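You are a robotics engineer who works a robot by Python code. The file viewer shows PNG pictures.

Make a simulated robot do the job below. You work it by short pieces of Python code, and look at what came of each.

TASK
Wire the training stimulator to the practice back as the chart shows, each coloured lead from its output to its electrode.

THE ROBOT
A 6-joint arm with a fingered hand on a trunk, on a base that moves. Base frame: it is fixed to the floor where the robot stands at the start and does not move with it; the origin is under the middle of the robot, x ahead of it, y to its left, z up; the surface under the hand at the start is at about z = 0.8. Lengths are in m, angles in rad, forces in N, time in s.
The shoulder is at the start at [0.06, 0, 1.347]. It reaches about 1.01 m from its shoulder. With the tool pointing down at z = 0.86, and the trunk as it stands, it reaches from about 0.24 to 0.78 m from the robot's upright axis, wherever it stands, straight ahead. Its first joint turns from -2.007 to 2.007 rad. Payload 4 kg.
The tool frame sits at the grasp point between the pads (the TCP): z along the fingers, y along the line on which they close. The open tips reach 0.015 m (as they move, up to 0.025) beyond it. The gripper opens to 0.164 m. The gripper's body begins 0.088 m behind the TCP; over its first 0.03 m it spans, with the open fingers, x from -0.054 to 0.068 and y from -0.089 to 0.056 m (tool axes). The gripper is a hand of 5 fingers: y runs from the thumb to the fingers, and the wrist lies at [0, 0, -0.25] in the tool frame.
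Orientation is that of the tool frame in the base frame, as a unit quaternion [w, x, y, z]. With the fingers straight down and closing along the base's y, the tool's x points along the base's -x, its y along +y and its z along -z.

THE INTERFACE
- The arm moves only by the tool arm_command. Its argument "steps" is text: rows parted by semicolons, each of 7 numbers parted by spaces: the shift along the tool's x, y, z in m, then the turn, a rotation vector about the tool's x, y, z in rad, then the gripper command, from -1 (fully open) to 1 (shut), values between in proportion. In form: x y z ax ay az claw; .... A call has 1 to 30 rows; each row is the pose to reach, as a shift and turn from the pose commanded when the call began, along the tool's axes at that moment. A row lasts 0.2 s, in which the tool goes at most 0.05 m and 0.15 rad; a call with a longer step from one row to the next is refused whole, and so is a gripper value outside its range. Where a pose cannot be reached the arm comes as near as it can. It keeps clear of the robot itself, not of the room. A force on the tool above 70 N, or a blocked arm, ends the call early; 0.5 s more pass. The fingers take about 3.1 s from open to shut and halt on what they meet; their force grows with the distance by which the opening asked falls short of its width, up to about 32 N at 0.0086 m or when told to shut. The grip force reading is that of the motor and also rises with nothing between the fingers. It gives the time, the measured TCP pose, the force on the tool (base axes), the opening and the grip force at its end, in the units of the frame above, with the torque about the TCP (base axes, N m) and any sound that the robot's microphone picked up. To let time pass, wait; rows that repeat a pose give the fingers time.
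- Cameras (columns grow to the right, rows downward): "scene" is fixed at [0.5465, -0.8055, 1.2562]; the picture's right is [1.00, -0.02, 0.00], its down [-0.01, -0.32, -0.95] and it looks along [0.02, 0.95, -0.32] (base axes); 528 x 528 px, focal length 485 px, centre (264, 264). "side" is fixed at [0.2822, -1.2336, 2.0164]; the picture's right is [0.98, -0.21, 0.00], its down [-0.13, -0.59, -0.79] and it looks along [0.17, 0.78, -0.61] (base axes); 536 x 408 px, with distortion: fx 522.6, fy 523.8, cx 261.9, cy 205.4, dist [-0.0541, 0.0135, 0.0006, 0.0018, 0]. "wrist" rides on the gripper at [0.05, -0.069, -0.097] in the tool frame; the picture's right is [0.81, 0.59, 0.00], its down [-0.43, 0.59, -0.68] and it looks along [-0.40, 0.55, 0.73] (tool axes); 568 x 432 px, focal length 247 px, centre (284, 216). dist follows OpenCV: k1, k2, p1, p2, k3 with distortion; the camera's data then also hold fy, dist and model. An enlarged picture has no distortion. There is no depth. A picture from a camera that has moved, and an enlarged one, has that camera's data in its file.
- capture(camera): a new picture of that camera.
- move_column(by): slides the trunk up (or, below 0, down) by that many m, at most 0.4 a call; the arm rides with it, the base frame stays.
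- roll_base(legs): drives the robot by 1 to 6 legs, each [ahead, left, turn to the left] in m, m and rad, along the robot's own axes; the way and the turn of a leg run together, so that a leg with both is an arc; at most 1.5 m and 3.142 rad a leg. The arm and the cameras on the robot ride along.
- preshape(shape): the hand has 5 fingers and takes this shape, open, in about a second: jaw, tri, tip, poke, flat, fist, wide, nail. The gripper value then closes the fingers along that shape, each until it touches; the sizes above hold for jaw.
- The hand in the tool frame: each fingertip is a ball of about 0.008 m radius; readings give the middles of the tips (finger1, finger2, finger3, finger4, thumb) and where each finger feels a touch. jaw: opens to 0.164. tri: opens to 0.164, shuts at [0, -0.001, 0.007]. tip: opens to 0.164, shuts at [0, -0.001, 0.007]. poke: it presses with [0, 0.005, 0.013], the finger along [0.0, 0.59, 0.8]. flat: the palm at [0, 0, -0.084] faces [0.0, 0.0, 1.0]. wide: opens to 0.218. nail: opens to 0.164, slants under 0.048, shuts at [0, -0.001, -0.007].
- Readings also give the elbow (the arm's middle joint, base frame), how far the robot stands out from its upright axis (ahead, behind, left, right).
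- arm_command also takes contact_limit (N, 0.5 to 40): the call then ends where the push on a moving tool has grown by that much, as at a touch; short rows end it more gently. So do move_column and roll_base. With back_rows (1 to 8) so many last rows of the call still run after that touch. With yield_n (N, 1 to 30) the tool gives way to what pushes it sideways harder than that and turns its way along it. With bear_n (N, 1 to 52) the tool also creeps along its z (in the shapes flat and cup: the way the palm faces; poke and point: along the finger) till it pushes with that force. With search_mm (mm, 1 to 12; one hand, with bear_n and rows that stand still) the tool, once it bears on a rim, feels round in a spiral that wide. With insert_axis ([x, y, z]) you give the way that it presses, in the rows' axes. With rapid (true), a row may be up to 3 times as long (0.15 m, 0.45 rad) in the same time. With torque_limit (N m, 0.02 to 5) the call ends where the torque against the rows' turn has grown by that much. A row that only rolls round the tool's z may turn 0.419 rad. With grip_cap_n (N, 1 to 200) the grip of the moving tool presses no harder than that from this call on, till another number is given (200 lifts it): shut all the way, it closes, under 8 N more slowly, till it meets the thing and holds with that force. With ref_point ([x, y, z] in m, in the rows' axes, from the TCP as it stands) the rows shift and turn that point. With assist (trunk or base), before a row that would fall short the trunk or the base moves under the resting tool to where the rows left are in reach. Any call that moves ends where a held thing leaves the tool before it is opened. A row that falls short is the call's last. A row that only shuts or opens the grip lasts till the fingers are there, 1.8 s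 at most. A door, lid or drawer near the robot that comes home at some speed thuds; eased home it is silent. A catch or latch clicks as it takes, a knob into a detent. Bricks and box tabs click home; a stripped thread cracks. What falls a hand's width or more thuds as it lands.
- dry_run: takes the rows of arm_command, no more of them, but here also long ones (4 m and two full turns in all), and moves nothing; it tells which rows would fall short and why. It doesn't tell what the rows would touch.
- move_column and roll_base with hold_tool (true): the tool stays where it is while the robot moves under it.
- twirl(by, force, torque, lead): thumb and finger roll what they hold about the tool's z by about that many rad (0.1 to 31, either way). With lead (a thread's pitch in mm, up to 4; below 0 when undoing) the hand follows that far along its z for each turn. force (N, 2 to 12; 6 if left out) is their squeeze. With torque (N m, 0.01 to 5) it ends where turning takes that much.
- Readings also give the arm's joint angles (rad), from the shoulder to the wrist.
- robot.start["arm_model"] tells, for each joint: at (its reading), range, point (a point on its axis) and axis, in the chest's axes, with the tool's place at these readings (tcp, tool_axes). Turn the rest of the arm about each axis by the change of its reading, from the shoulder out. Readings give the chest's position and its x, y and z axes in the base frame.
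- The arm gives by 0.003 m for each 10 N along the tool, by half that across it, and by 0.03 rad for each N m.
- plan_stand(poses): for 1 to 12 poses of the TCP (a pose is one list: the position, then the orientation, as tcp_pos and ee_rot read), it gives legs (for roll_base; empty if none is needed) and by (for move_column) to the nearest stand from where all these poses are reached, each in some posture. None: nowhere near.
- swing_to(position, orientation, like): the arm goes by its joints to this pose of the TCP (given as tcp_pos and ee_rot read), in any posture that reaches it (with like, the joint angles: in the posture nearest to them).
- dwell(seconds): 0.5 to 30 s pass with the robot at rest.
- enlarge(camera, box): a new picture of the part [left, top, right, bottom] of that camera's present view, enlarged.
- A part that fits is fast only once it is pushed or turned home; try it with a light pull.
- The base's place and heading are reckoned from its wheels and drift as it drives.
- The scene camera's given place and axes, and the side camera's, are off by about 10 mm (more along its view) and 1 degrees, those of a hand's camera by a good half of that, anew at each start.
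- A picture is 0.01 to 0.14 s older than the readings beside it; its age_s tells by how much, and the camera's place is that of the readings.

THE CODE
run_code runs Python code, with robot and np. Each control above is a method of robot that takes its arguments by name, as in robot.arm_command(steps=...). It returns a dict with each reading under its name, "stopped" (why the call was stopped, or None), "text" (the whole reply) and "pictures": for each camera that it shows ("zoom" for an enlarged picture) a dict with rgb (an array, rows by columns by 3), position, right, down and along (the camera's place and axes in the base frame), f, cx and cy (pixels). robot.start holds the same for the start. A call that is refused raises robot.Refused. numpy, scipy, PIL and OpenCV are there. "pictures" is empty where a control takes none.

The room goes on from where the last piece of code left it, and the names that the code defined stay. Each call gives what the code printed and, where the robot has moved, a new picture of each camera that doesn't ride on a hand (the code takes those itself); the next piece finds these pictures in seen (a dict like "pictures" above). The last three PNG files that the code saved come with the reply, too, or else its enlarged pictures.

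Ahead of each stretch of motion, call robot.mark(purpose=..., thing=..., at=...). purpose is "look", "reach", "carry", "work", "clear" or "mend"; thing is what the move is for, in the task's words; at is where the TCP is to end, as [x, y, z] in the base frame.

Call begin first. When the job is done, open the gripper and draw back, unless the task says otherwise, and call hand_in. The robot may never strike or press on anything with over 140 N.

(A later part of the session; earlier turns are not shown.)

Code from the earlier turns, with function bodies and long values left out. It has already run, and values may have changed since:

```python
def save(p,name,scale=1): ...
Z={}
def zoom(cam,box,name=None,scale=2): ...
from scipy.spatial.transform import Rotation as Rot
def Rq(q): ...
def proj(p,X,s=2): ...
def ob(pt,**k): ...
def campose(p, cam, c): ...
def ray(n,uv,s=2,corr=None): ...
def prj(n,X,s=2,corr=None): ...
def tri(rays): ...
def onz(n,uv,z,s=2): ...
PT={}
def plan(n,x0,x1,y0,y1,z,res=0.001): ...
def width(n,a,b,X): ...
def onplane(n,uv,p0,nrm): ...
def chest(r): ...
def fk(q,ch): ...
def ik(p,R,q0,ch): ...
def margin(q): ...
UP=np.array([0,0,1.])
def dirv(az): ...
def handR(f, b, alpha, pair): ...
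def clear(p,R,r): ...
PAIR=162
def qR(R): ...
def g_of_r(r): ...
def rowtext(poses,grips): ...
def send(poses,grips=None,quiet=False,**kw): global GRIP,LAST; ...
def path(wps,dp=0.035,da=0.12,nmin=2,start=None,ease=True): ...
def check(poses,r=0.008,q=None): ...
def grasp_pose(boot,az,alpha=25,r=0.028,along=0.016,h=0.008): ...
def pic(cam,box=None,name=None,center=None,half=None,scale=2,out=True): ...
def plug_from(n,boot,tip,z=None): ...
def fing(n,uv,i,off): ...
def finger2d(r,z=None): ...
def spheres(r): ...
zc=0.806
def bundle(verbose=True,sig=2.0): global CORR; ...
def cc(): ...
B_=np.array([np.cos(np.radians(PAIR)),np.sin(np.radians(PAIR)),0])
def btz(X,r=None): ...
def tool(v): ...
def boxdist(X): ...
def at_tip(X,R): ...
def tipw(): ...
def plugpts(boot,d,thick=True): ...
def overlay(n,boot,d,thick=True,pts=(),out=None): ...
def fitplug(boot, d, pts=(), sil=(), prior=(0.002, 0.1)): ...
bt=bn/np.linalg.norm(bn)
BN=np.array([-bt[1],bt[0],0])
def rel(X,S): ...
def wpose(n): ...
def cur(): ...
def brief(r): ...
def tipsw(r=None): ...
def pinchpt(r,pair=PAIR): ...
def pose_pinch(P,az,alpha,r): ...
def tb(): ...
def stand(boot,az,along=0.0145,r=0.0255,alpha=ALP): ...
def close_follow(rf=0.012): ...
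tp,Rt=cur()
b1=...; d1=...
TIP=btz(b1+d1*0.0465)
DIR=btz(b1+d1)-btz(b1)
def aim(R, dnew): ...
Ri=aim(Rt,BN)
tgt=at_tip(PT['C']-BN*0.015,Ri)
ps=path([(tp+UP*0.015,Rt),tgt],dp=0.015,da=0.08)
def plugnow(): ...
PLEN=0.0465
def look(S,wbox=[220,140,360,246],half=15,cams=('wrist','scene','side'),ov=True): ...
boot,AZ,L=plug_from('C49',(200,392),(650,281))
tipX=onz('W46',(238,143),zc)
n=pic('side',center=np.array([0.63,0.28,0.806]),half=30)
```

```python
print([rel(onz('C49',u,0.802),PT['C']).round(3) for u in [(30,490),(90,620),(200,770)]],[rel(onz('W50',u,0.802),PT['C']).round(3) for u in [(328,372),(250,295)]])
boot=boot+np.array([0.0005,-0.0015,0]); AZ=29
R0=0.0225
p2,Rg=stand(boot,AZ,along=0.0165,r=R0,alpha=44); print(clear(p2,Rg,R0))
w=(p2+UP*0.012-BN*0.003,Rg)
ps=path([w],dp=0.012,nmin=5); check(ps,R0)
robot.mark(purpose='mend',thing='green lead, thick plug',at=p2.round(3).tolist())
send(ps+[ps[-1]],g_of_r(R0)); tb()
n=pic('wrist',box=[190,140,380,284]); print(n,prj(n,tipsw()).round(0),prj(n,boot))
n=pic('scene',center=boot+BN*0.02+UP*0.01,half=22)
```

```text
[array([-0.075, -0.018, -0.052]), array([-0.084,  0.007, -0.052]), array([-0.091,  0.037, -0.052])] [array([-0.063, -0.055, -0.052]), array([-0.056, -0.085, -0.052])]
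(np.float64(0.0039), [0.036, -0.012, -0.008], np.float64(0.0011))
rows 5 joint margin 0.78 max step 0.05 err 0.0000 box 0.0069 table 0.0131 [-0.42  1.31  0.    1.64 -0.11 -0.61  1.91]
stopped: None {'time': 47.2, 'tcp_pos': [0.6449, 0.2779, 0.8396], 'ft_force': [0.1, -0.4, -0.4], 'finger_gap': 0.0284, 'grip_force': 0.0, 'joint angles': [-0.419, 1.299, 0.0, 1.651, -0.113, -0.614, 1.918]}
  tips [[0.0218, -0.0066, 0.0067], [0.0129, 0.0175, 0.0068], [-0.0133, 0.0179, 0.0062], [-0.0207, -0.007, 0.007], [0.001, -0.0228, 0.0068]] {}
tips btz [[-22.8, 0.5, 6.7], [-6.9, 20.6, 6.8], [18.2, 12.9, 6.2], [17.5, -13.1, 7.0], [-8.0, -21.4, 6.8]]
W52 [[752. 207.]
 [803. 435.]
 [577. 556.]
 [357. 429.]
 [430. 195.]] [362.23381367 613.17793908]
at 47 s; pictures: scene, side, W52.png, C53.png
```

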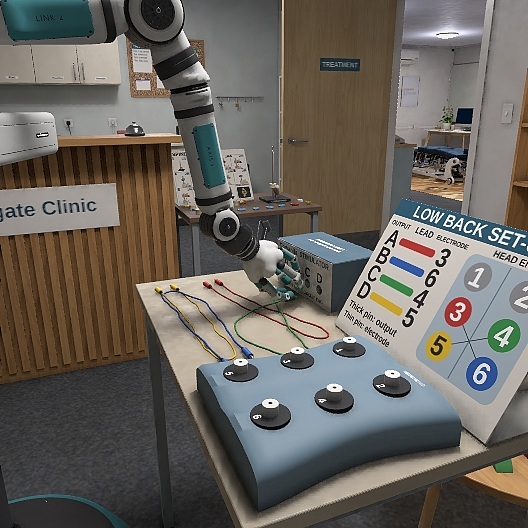

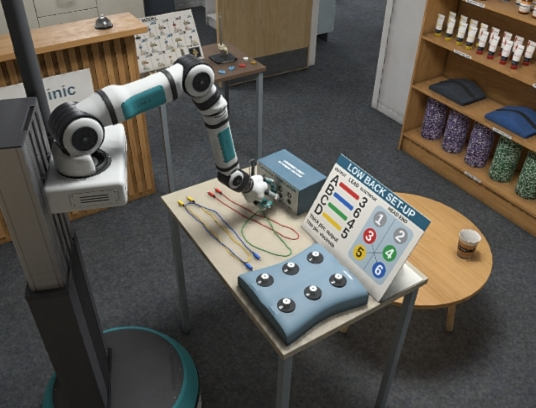

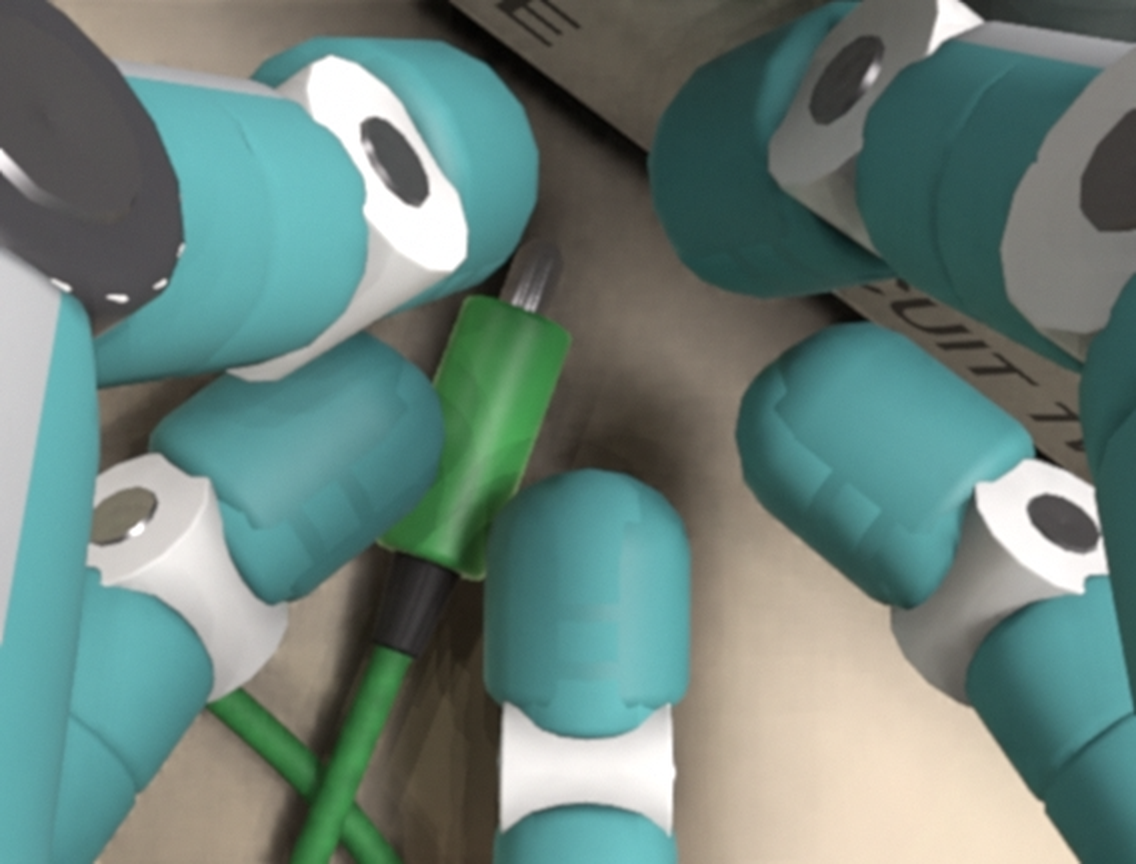

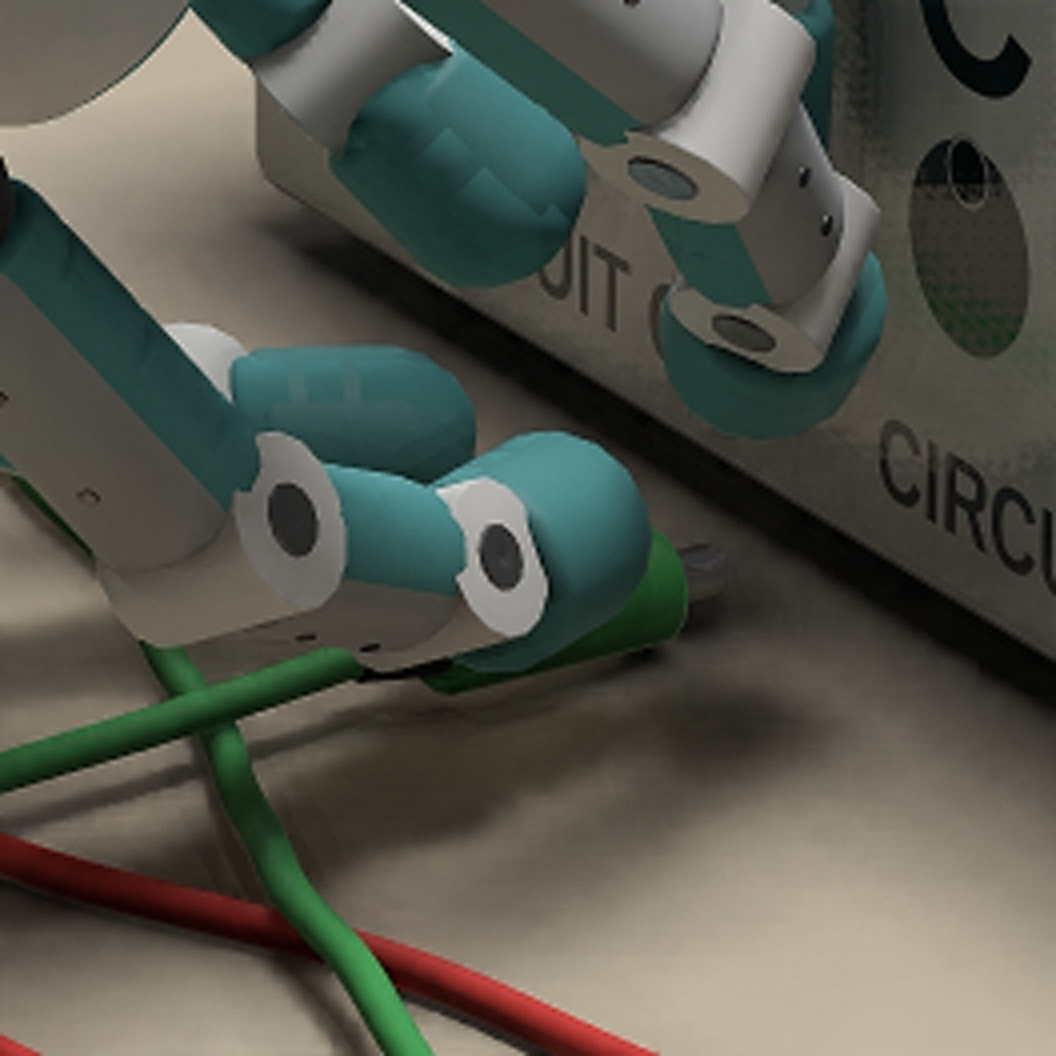

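```python
boot,AZ,L=plug_from('W52',(395,650),(545,240)); print(boot,AZ,L,tri([ray('W52',(545,240)),ray('C53',(722,570))]))
f=dirv(AZ)
p2,Rg=stand(boot,AZ,along=0.016,r=R0,alpha=44); print(clear(p2,Rg,R0),p2-cur()[0])
send([(p2+UP*d,Rg) for d in [0.008,0.005,0.003,0.001,-0.001,-0.003,-0.0045]],contact_limit=7); tb()
tw=tipsw(); pm=(tw[2]+tw[3])/2; print('along',(pm-boot)@f,'lat',(pm-boot)@np.cross(f,UP),tw[2:4,2])
n=pic('wrist',box=[190,140,380,284]); print(n,prj(n,tipsw()).round(0),prj(n,boot))
```

```text
[0.62757492 0.26131632 0.806     ] 34.78285712465295 0.04769130985043615 [0.66575208 0.28862801 0.80673719]
(np.float64(0.0066), [0.036, -0.012, -0.008], np.float64(0.0011)) [ 0.00145534 -0.00322543 -0.01336168]
stopped: stopped in row 7: the force on the tool changed by as much as was asked; the commanded pose now lies on the row's line, as far along as the tool got {'time': 49.4, 'tcp_pos': [0.6467, 0.2761, 0.825], 'ft_force': [0.7, -0.2, 3.4], 'finger_gap': 0.0289, 'grip_force': 0.2, 'joint angles': [-0.377, 1.335, 0.0, 1.606, -0.288, -0.607, 1.967]}
  tips [[0.0218, -0.0066, 0.0067], [0.0129, 0.0175, 0.0068], [-0.0124, 0.0176, 0.0058], [-0.0199, -0.0069, 0.0061], [0.001, -0.0228, 0.0068]] {'touch': [None, None, [-0.0183, 0.0157, 0.0103], [-0.0203, 0.0002, 0.0068], None]}
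tips btz [[-22.8, 0.5, 6.7], [-6.9, 20.6, 6.8], [17.2, 12.9, 5.8], [16.8, -12.7, 6.1], [-8.0, -21.4, 6.8]]
touch btz [None, None, [22.3, 9.3, 10.3], [19.4, -6.1, 6.8], None]
along 0.01653589776248744 lat -0.0012920891587634995 [0.8098656  0.81004834]
W54 [[750. 208.]
 [802. 436.]
 [581. 555.]
 [362. 434.]
 [428. 196.]] [399.08218234 653.14762462]
at 50 s; pictures: scene, side, W54.png
```

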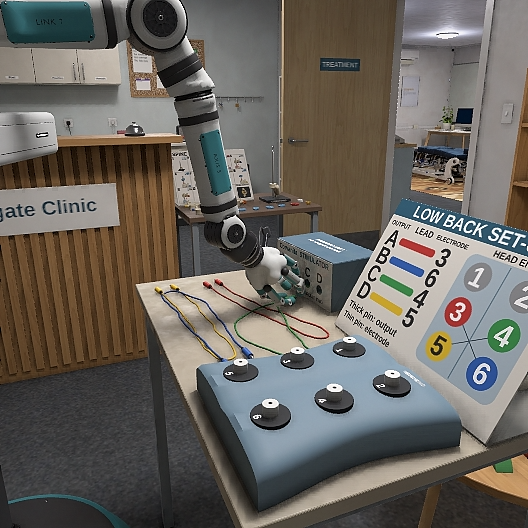

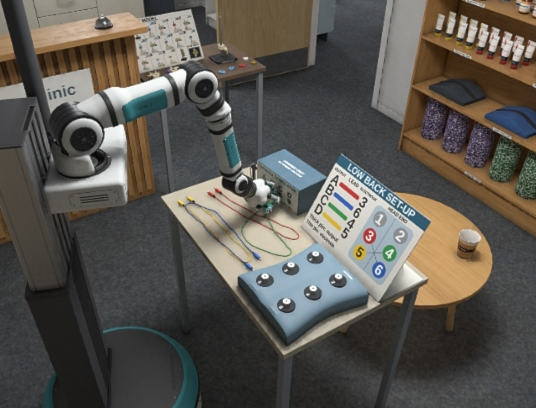

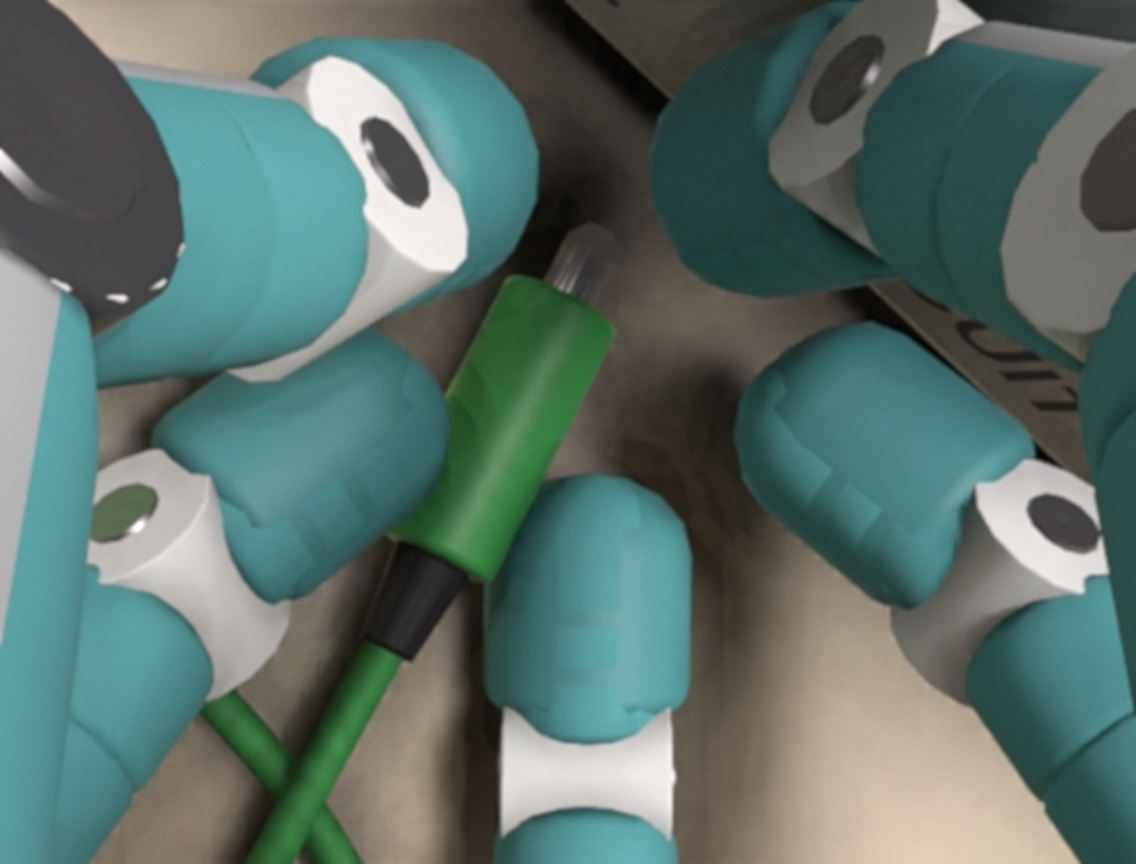

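```python
def close_follow(rs,sh,cap=7,lift=()):
    tp,Rt=cur(); b=Rt@B_
    ps=[(tp+b*s,Rt) for s in sh]; gs=[g_of_r(r) for r in rs]
    for h in lift: ps.append((ps[len(sh)-1][0]+UP*h,Rt)); gs.append(gs[-1])
    send(ps,gs,grip_cap_n=cap); tb(); print(cc(),tipsw()[2:4].round(4))
close_follow([0.0225,0.019,0.016,0.0138,0.0138,0.0138],[0.001,0.003,0.005,0.0065,0.0068,0.0068],lift=[0.003,0.008,0.013])
n=pic('wrist',box=[190,140,380,284]); print(n)
n=pic('scene',center=boot+BN*0.025+UP*0.015,half=18); print(n)
```

```text
stopped: None {'time': 55.1, 'tcp_pos': [0.6414, 0.2739, 0.8339], 'ft_force': [0.4, -0.3, 0.1], 'finger_gap': 0.0204, 'grip_force': 6.8, 'joint angles': [-0.375, 1.314, 0.0, 1.644, -0.276, -0.628, 1.951]}
  tips [[0.0093, -0.0047, 0.0025], [0.0068, 0.009, 0.0029], [-0.0061, 0.014, 0.0048], [-0.0125, -0.0074, 0.0039], [0.0009, -0.0135, 0.0038]] {'touch': [None, None, [-0.0072, 0.0104, 0.0063], [-0.0103, -0.0046, 0.005], None]}
tips btz [[-10.3, -1.6, 2.5], [-3.7, 10.7, 2.9], [10.1, 11.4, 4.8], [9.6, -10.9, 3.9], [-5.0, -12.6, 3.8]]
touch btz [None, None, [10.1, 7.7, 6.3], [8.4, -7.6, 5.0], None]
0.0224 [[0.6462 0.262  0.8226]
 [0.6333 0.2803 0.8236]]
W55
C56
at 57 s; pictures: scene, side, W55.png, C56.png
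```

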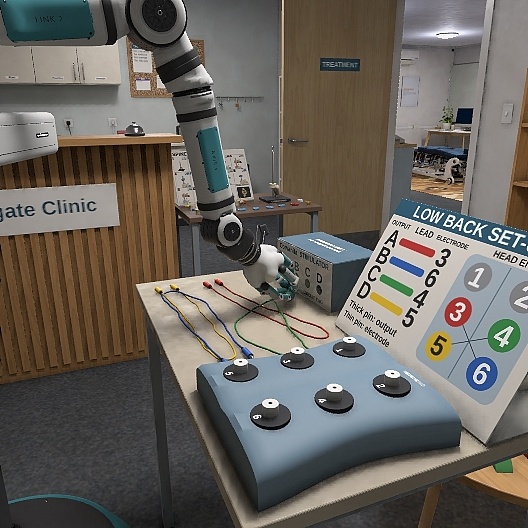

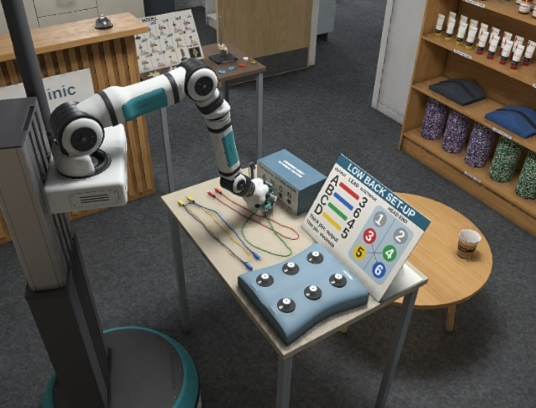

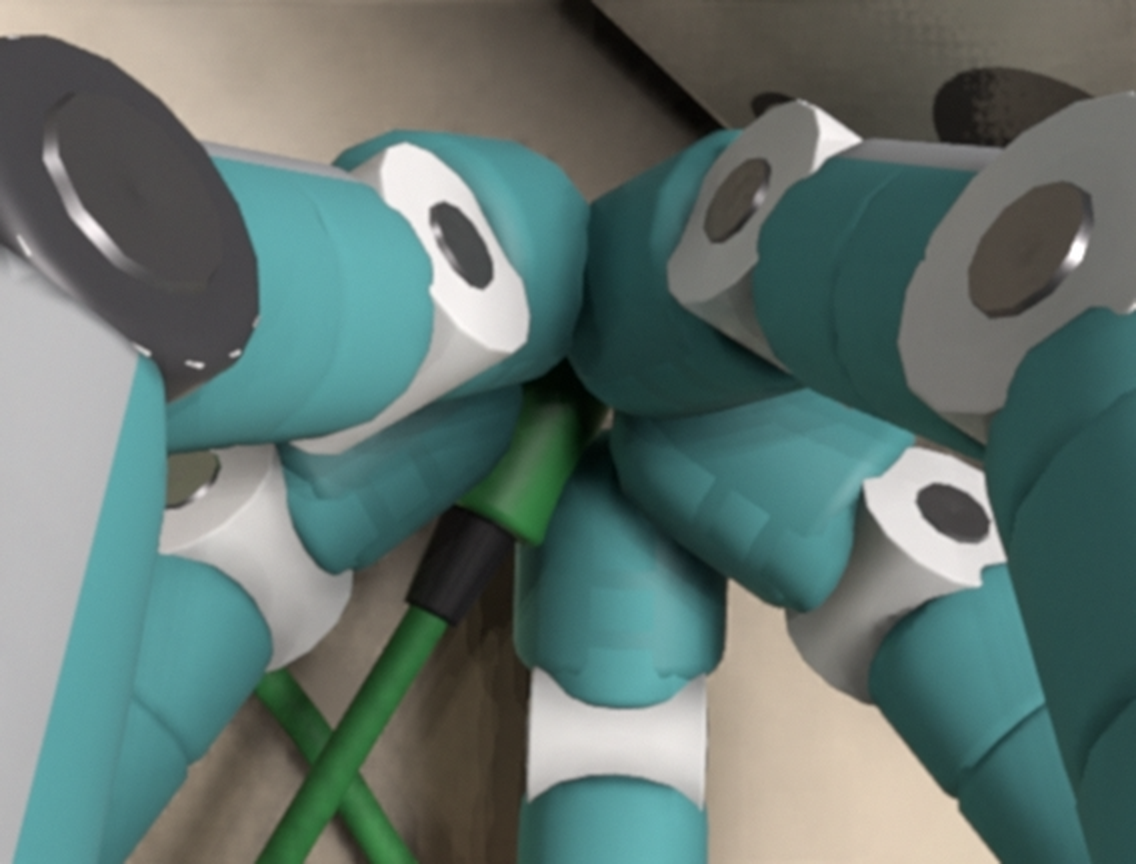

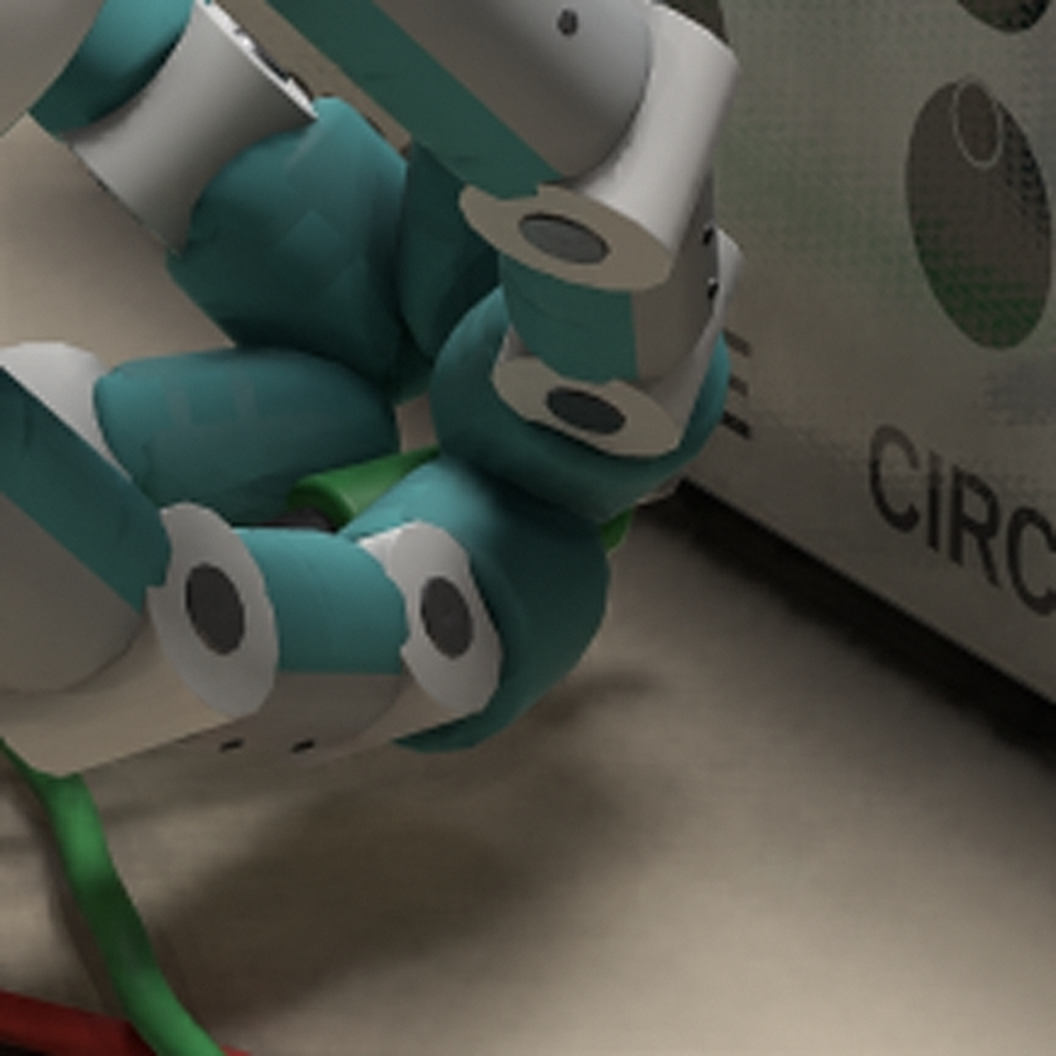

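```python
tp,Rt=cur()
b1,d1=fitplug(tp+Rt@tool([0.023,0,-0.007]),Rt@tool([-0.69,0,0.72]),pts=[('W55',(428,612),0.0003),('W55',(488,518),0.0102)],sil=[('W55',(543,540),.006),('W55',(570,478),.006),('C56',(305,478),.006),('C56',(430,449),.006),('C56',(616,549),.006),('C56',(650,502),.0025)])
TIP=btz(b1+d1*0.0465); DIR=btz(b1+d1)-btz(b1); print(b1.round(4),btz(b1).round(4),TIP.round(4),DIR.round(3))
overlay('C56',b1,d1); overlay('W55',b1,d1)
```

```text
res [ 1.1 -0.7  0.5 -1.6  1.2 -0.8  0.6 -1.1  0.1 -0.5 -1.2  0.9  0.6  0.2
 -0.5  0.4  0.1]
[0.6262 0.2626 0.8208] [ 0.0227 -0.0004 -0.0056] [-0.0092  0.0015  0.0282] [-0.686  0.04   0.727]
at 57 s; pictures: C56_o.png, W55_o.png
```

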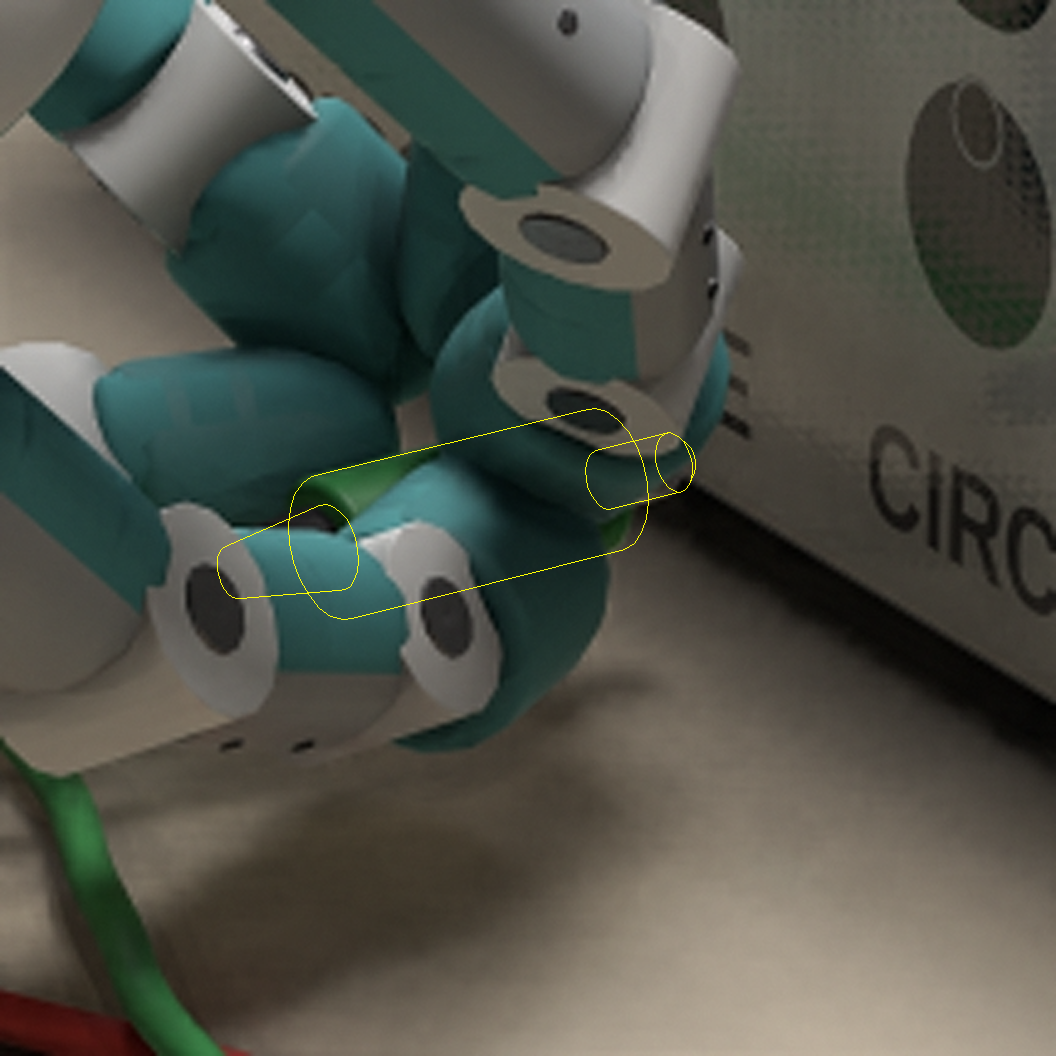

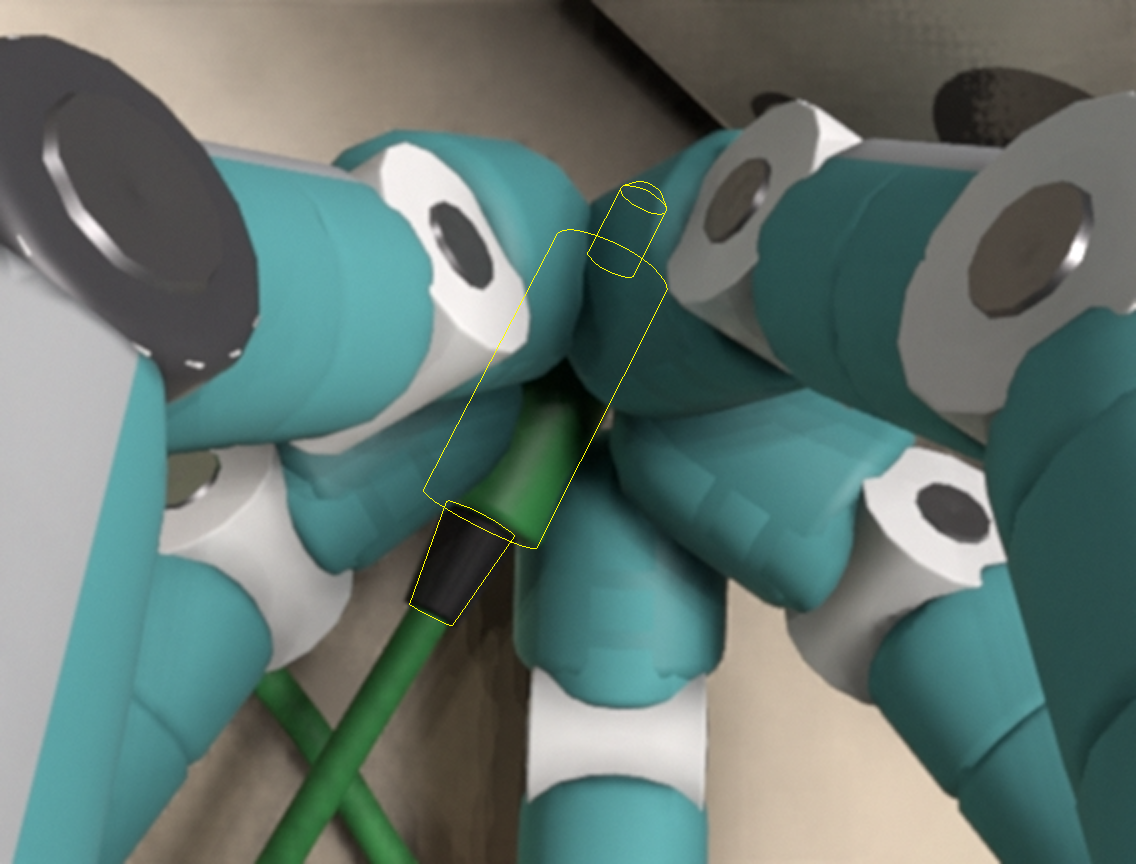

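```python
def insR(tilt=4,roll=12):
    d=BN*np.cos(np.radians(tilt))+UP*np.sin(np.radians(tilt))
    R=aim(handR(BN,-UP,42,PAIR),d)
    return Rot.from_rotvec(-d*np.radians(roll)).as_matrix()@R
Ri=insR(); print(Ri@B_@bt)
tgt=at_tip(PT['C']-BN*0.008,Ri)
tp,Rt=cur()
ps=path([tgt],dp=0.015,da=0.08,nmin=5); check(ps,0.011)
robot.mark(purpose='carry',thing='green lead, thick plug',at=tgt[0].round(3).tolist())
send(ps); tb(); print(cc())
N=look(PT['C'],wbox=[200,130,380,267])
```

```text
0.17858073391651968
rows 5 joint margin 0.68 max step 0.14 err 0.0000 box 0.0160 table 0.0181 [-0.47  1.27  0.    1.7   0.19 -0.73  1.57]
stopped: None {'time': 58.1, 'tcp_pos': [0.6523, 0.2612, 0.8658], 'ft_force': [0.3, -0.5, -0.1], 'finger_gap': 0.0183, 'grip_force': 7.3, 'joint angles': [-0.459, 1.265, 0.0, 1.714, 0.175, -0.737, 1.585]}
  tips [[0.0093, -0.0047, 0.0025], [0.0053, 0.0079, 0.0025], [-0.005, 0.014, 0.0055], [-0.0125, -0.0074, 0.0039], [0.0001, -0.0126, 0.0044]] {'touch': [None, None, [-0.0055, 0.0102, 0.006], [-0.0106, -0.0042, 0.0055], None]}
tips btz [[-10.3, -1.6, 2.5], [-2.6, 9.2, 2.5], [9.1, 11.8, 5.5], [9.6, -10.9, 3.9], [-4.0, -12.0, 4.4]]
touch btz [None, None, [8.4, 8.0, 6.0], [8.8, -7.3, 5.5], None]
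0.0227
W57 boot [393. 713.] tip [622. 264.] S [669. 189.]
C58 boot [ 88. 644.] tip [626. 499.] S [730. 470.]
S59 boot [287. 527.] tip [584. 369.] S [642. 340.]
at 62 s; pictures: scene, side, W57.png, C58.png, S59.png
```

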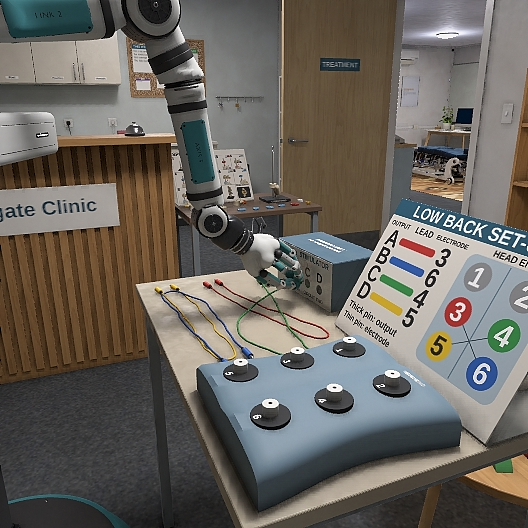

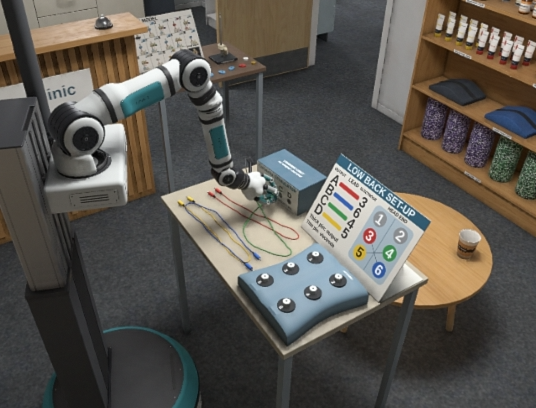

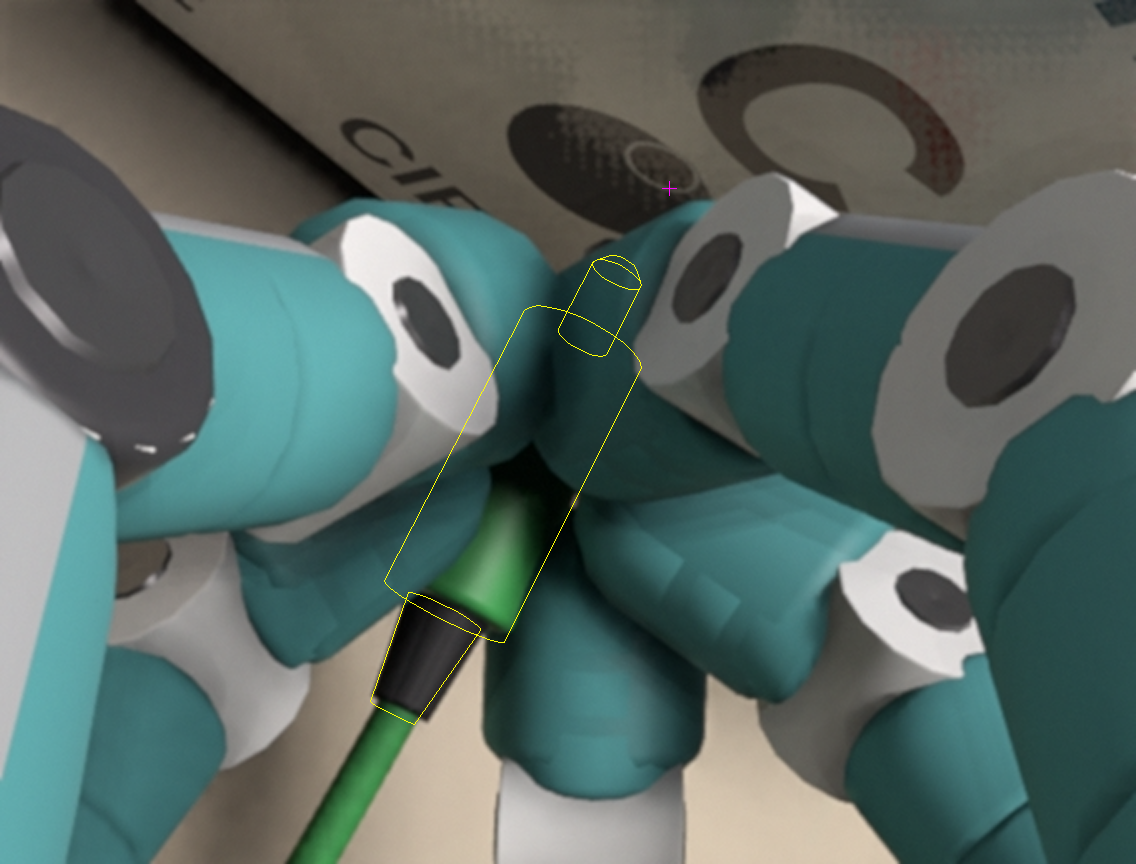

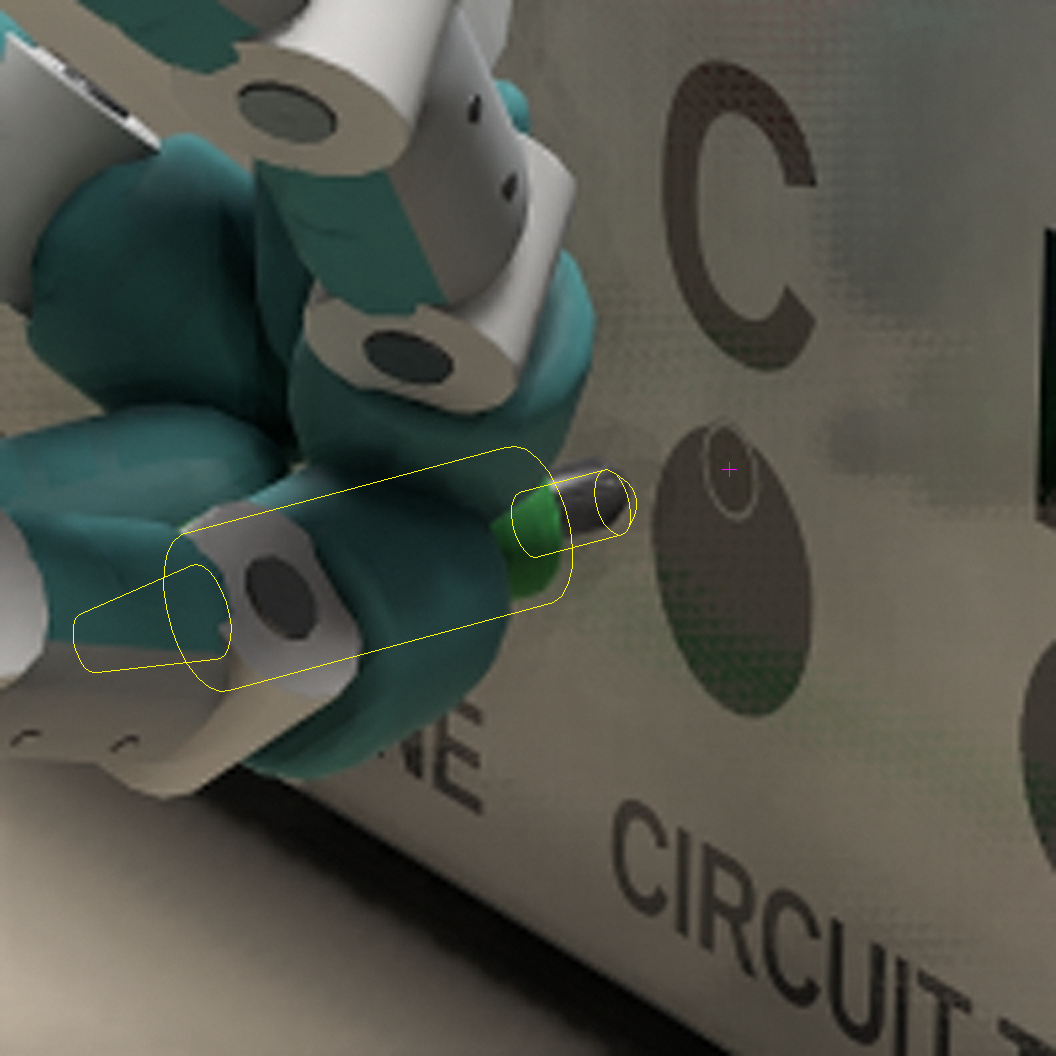

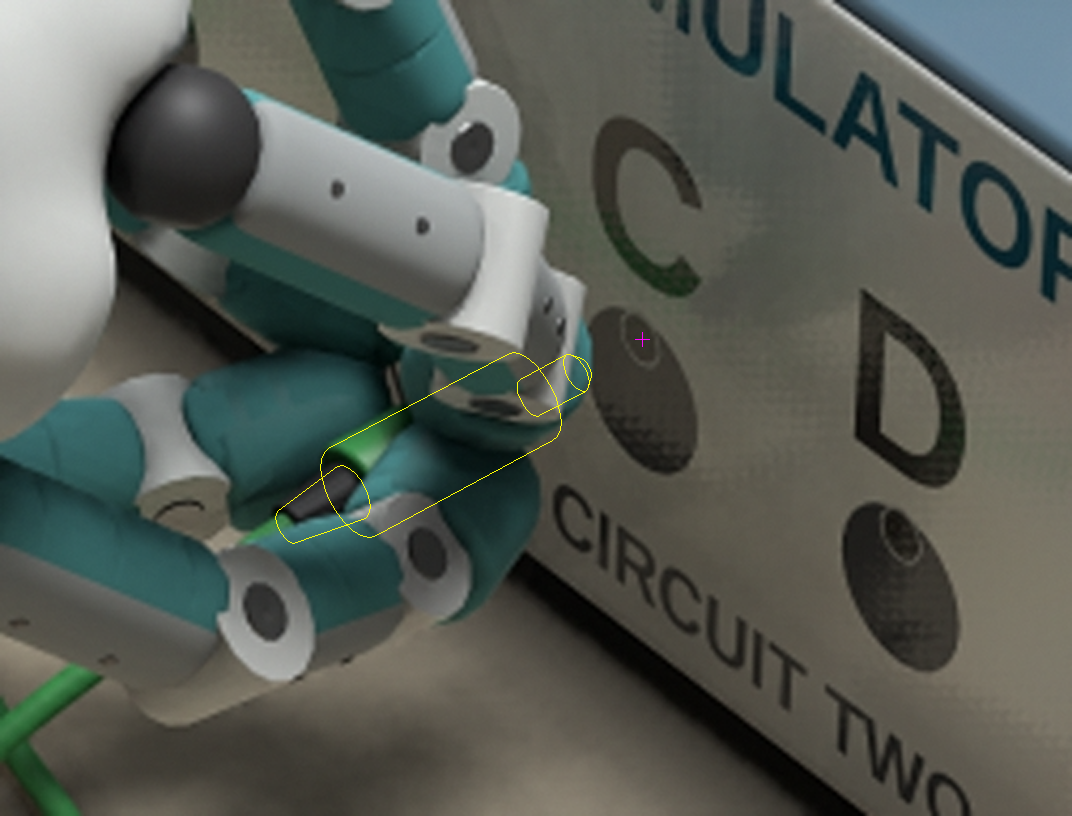

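```python
def anchor(n,uv,S):
    # shift a wrist picture's place so that it sees S where the picture shows it
    o,e=ray(n,uv); w=S-o; s=w-e*(w@e); Z[n]=dict(Z[n]); Z[n]['position']=Z[n]['position']+s; print('anchor',(s*1e3).round(1)); return s
anchor('W57',(662,166),PT['C'])
b,d=plugnow()
b1,d1=fitplug(b,d,pts=[('W57',(402,709),0.0003),('C58',(619,490),0.046)],sil=[('W57',(517,628),.006),('W57',(575,495),.006),('W57',(590,246),.0022),('C58',(580,463),.0025),('C58',(590,535),.0025),('C58',(530,597),.006),('S59',(335,448),.006),('S59',(400,415),.006)])
tipX=b1+d1*PLEN; print('tip rel',(rel(tipX,PT['C'])*1e3).round(1),'dir',rel(d1,0).round(3))
overlay('W57',b1,d1,pts=[PT['C']]); overlay('C58',b1,d1,pts=[PT['C']]); overlay('S59',b1,d1,pts=[PT['C']])
```

```text
anchor [-0.5 -2.1  0.2]
res [ 1.3  0.4  0.3 -1.5  0.1 -0.2  0.6 -0.5  0.6  0.8  0.8 -0.9  0.8 -1.5
 -0.  -0.7  0.5 -0.4  0. ]
tip rel [-9.4 -0.6 -0.1] dir [ 0.997 -0.049  0.067]
at 62 s; pictures: W57_o.png, C58_o.png, S59_o.png
```

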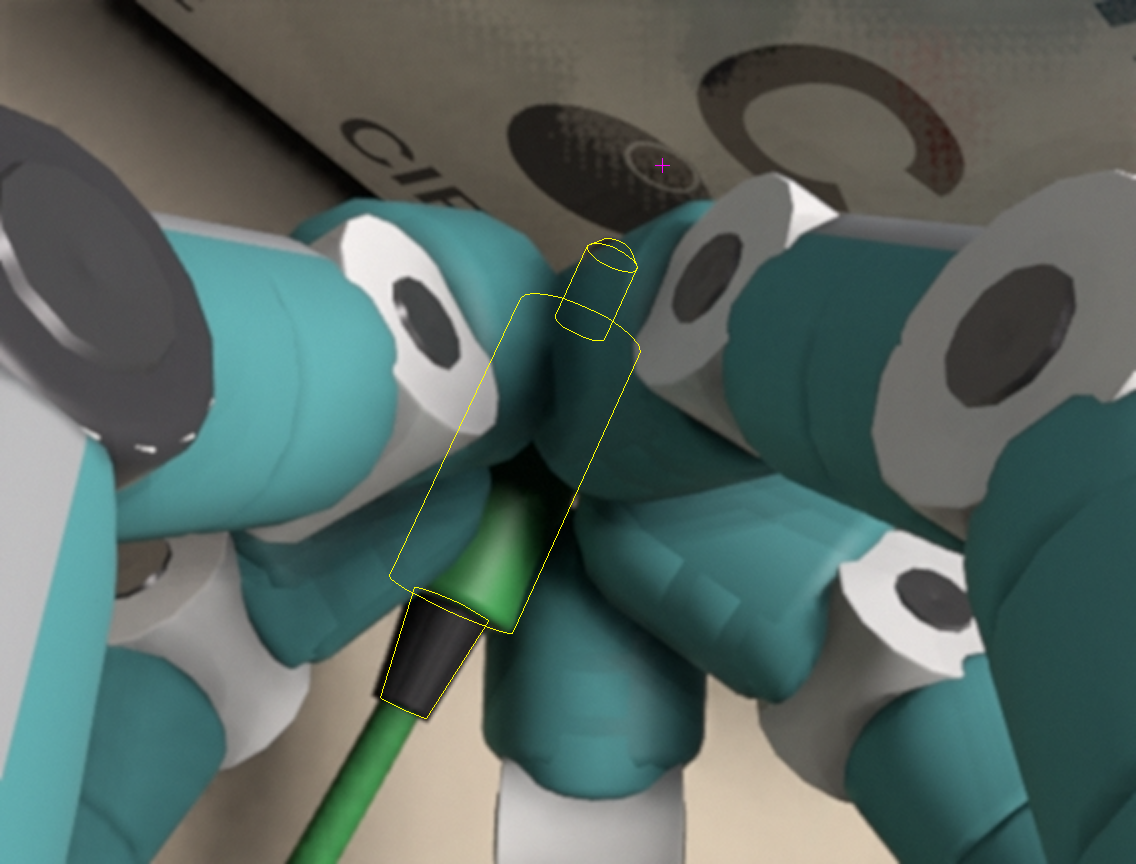

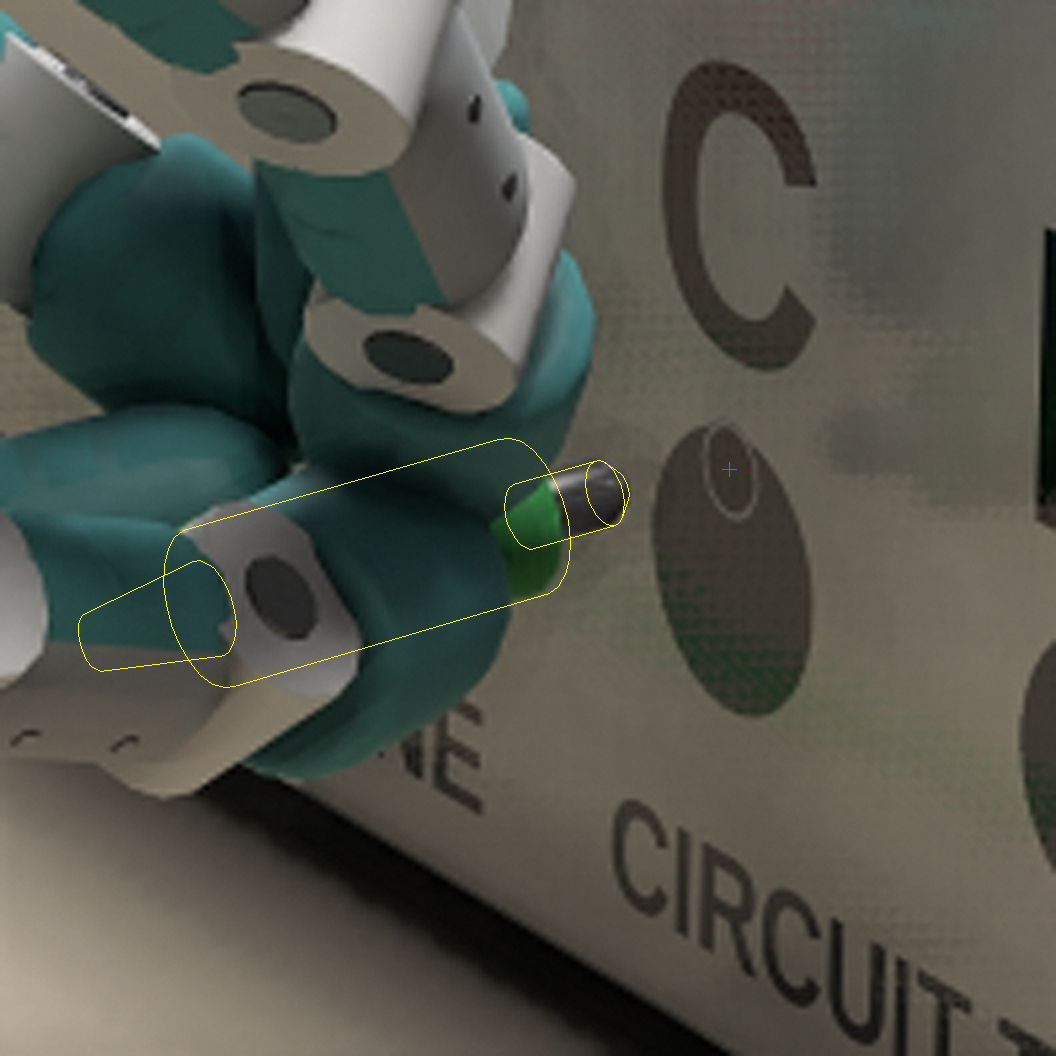

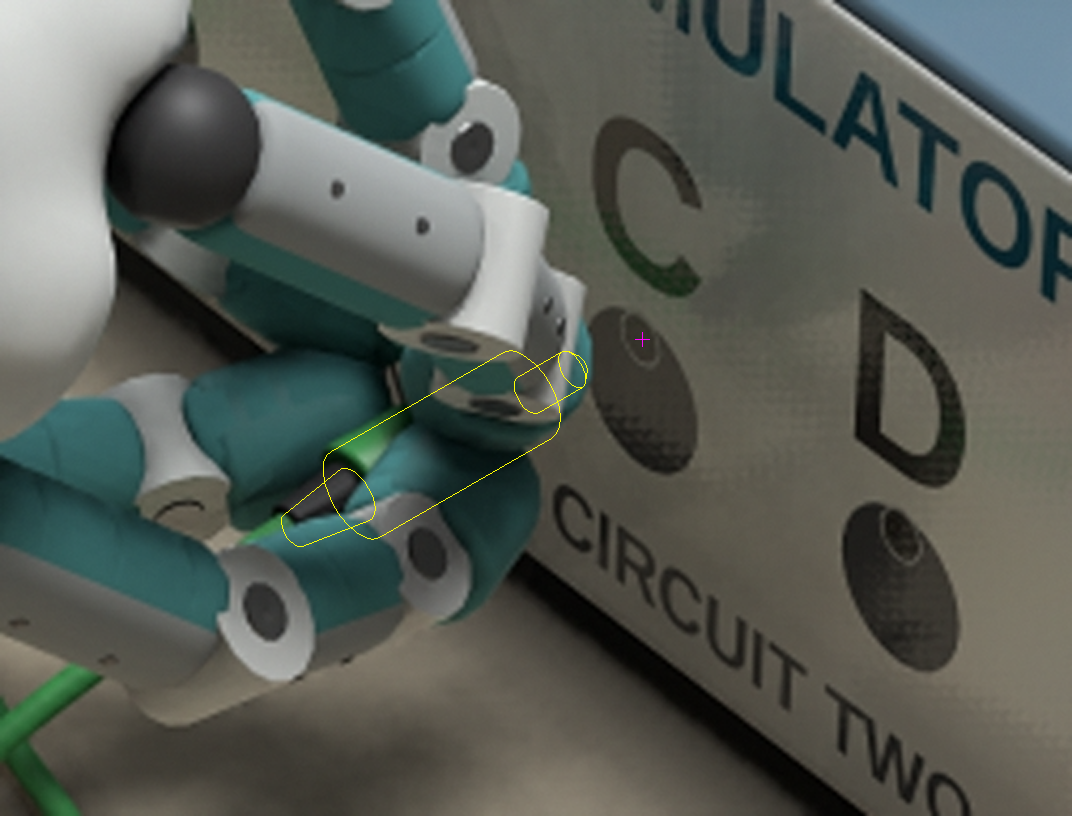

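```python
tp,Rt=cur(); TIP=btz(tipX); DIR=btz(b1+d1)-btz(b1)
robot.mark(purpose='work',thing='green lead, thick plug into output C',at=(tp+BN*0.018).round(3).tolist())
send([(tp+bt*0.0006+BN*s,Rt) for s in [0.004,0.007,0.009,0.011,0.013,0.015,0.017,0.019]],contact_limit=4); tb(); print(cc())
print('moved',(rel(cur()[0],tp)*1e3).round(1),'tip',(rel(tipw(),PT['C'])*1e3).round(1))
N=look(PT['C'],wbox=[200,130,380,267],cams=('wrist','scene'))
```

```text
stopped: None {'time': 64.2, 'tcp_pos': [0.67, 0.269, 0.8646], 'ft_force': [-2.9, -0.5, 0.1], 'finger_gap': 0.0185, 'grip_force': 7.2, 'joint angles': [-0.457, 1.281, 0.0, 1.653, 0.182, -0.689, 1.571]}
  tips [[0.0093, -0.0047, 0.0025], [0.0053, 0.0079, 0.0025], [-0.005, 0.014, 0.0055], [-0.0123, -0.0068, 0.004], [0.0001, -0.0126, 0.0044]] {'touch': [[0.031, -0.0112, -0.0024], None, [-0.0044, 0.0101, 0.0099], [-0.0099, -0.0044, 0.0107], None]}
tips btz [[-10.3, -1.6, 2.5], [-2.6, 9.2, 2.5], [9.1, 11.8, 5.5], [9.6, -10.3, 4.0], [-4.0, -12.0, 4.4]]
touch btz [[-32.9, -1.1, -2.4], None, [7.3, 8.2, 9.9], [8.1, -7.2, 10.7], None]
0.0221
moved [18.7  0.9 -0.1] tip [ 9.2  0.3 -0.3]
W60 boot [412. 729.] tip [625. 267.] S [586. 350.]
C61 boot [ 96. 636.] tip [612. 487.] S [506. 502.]
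at 66 s; pictures: scene, side, W60.png, C61.png
```

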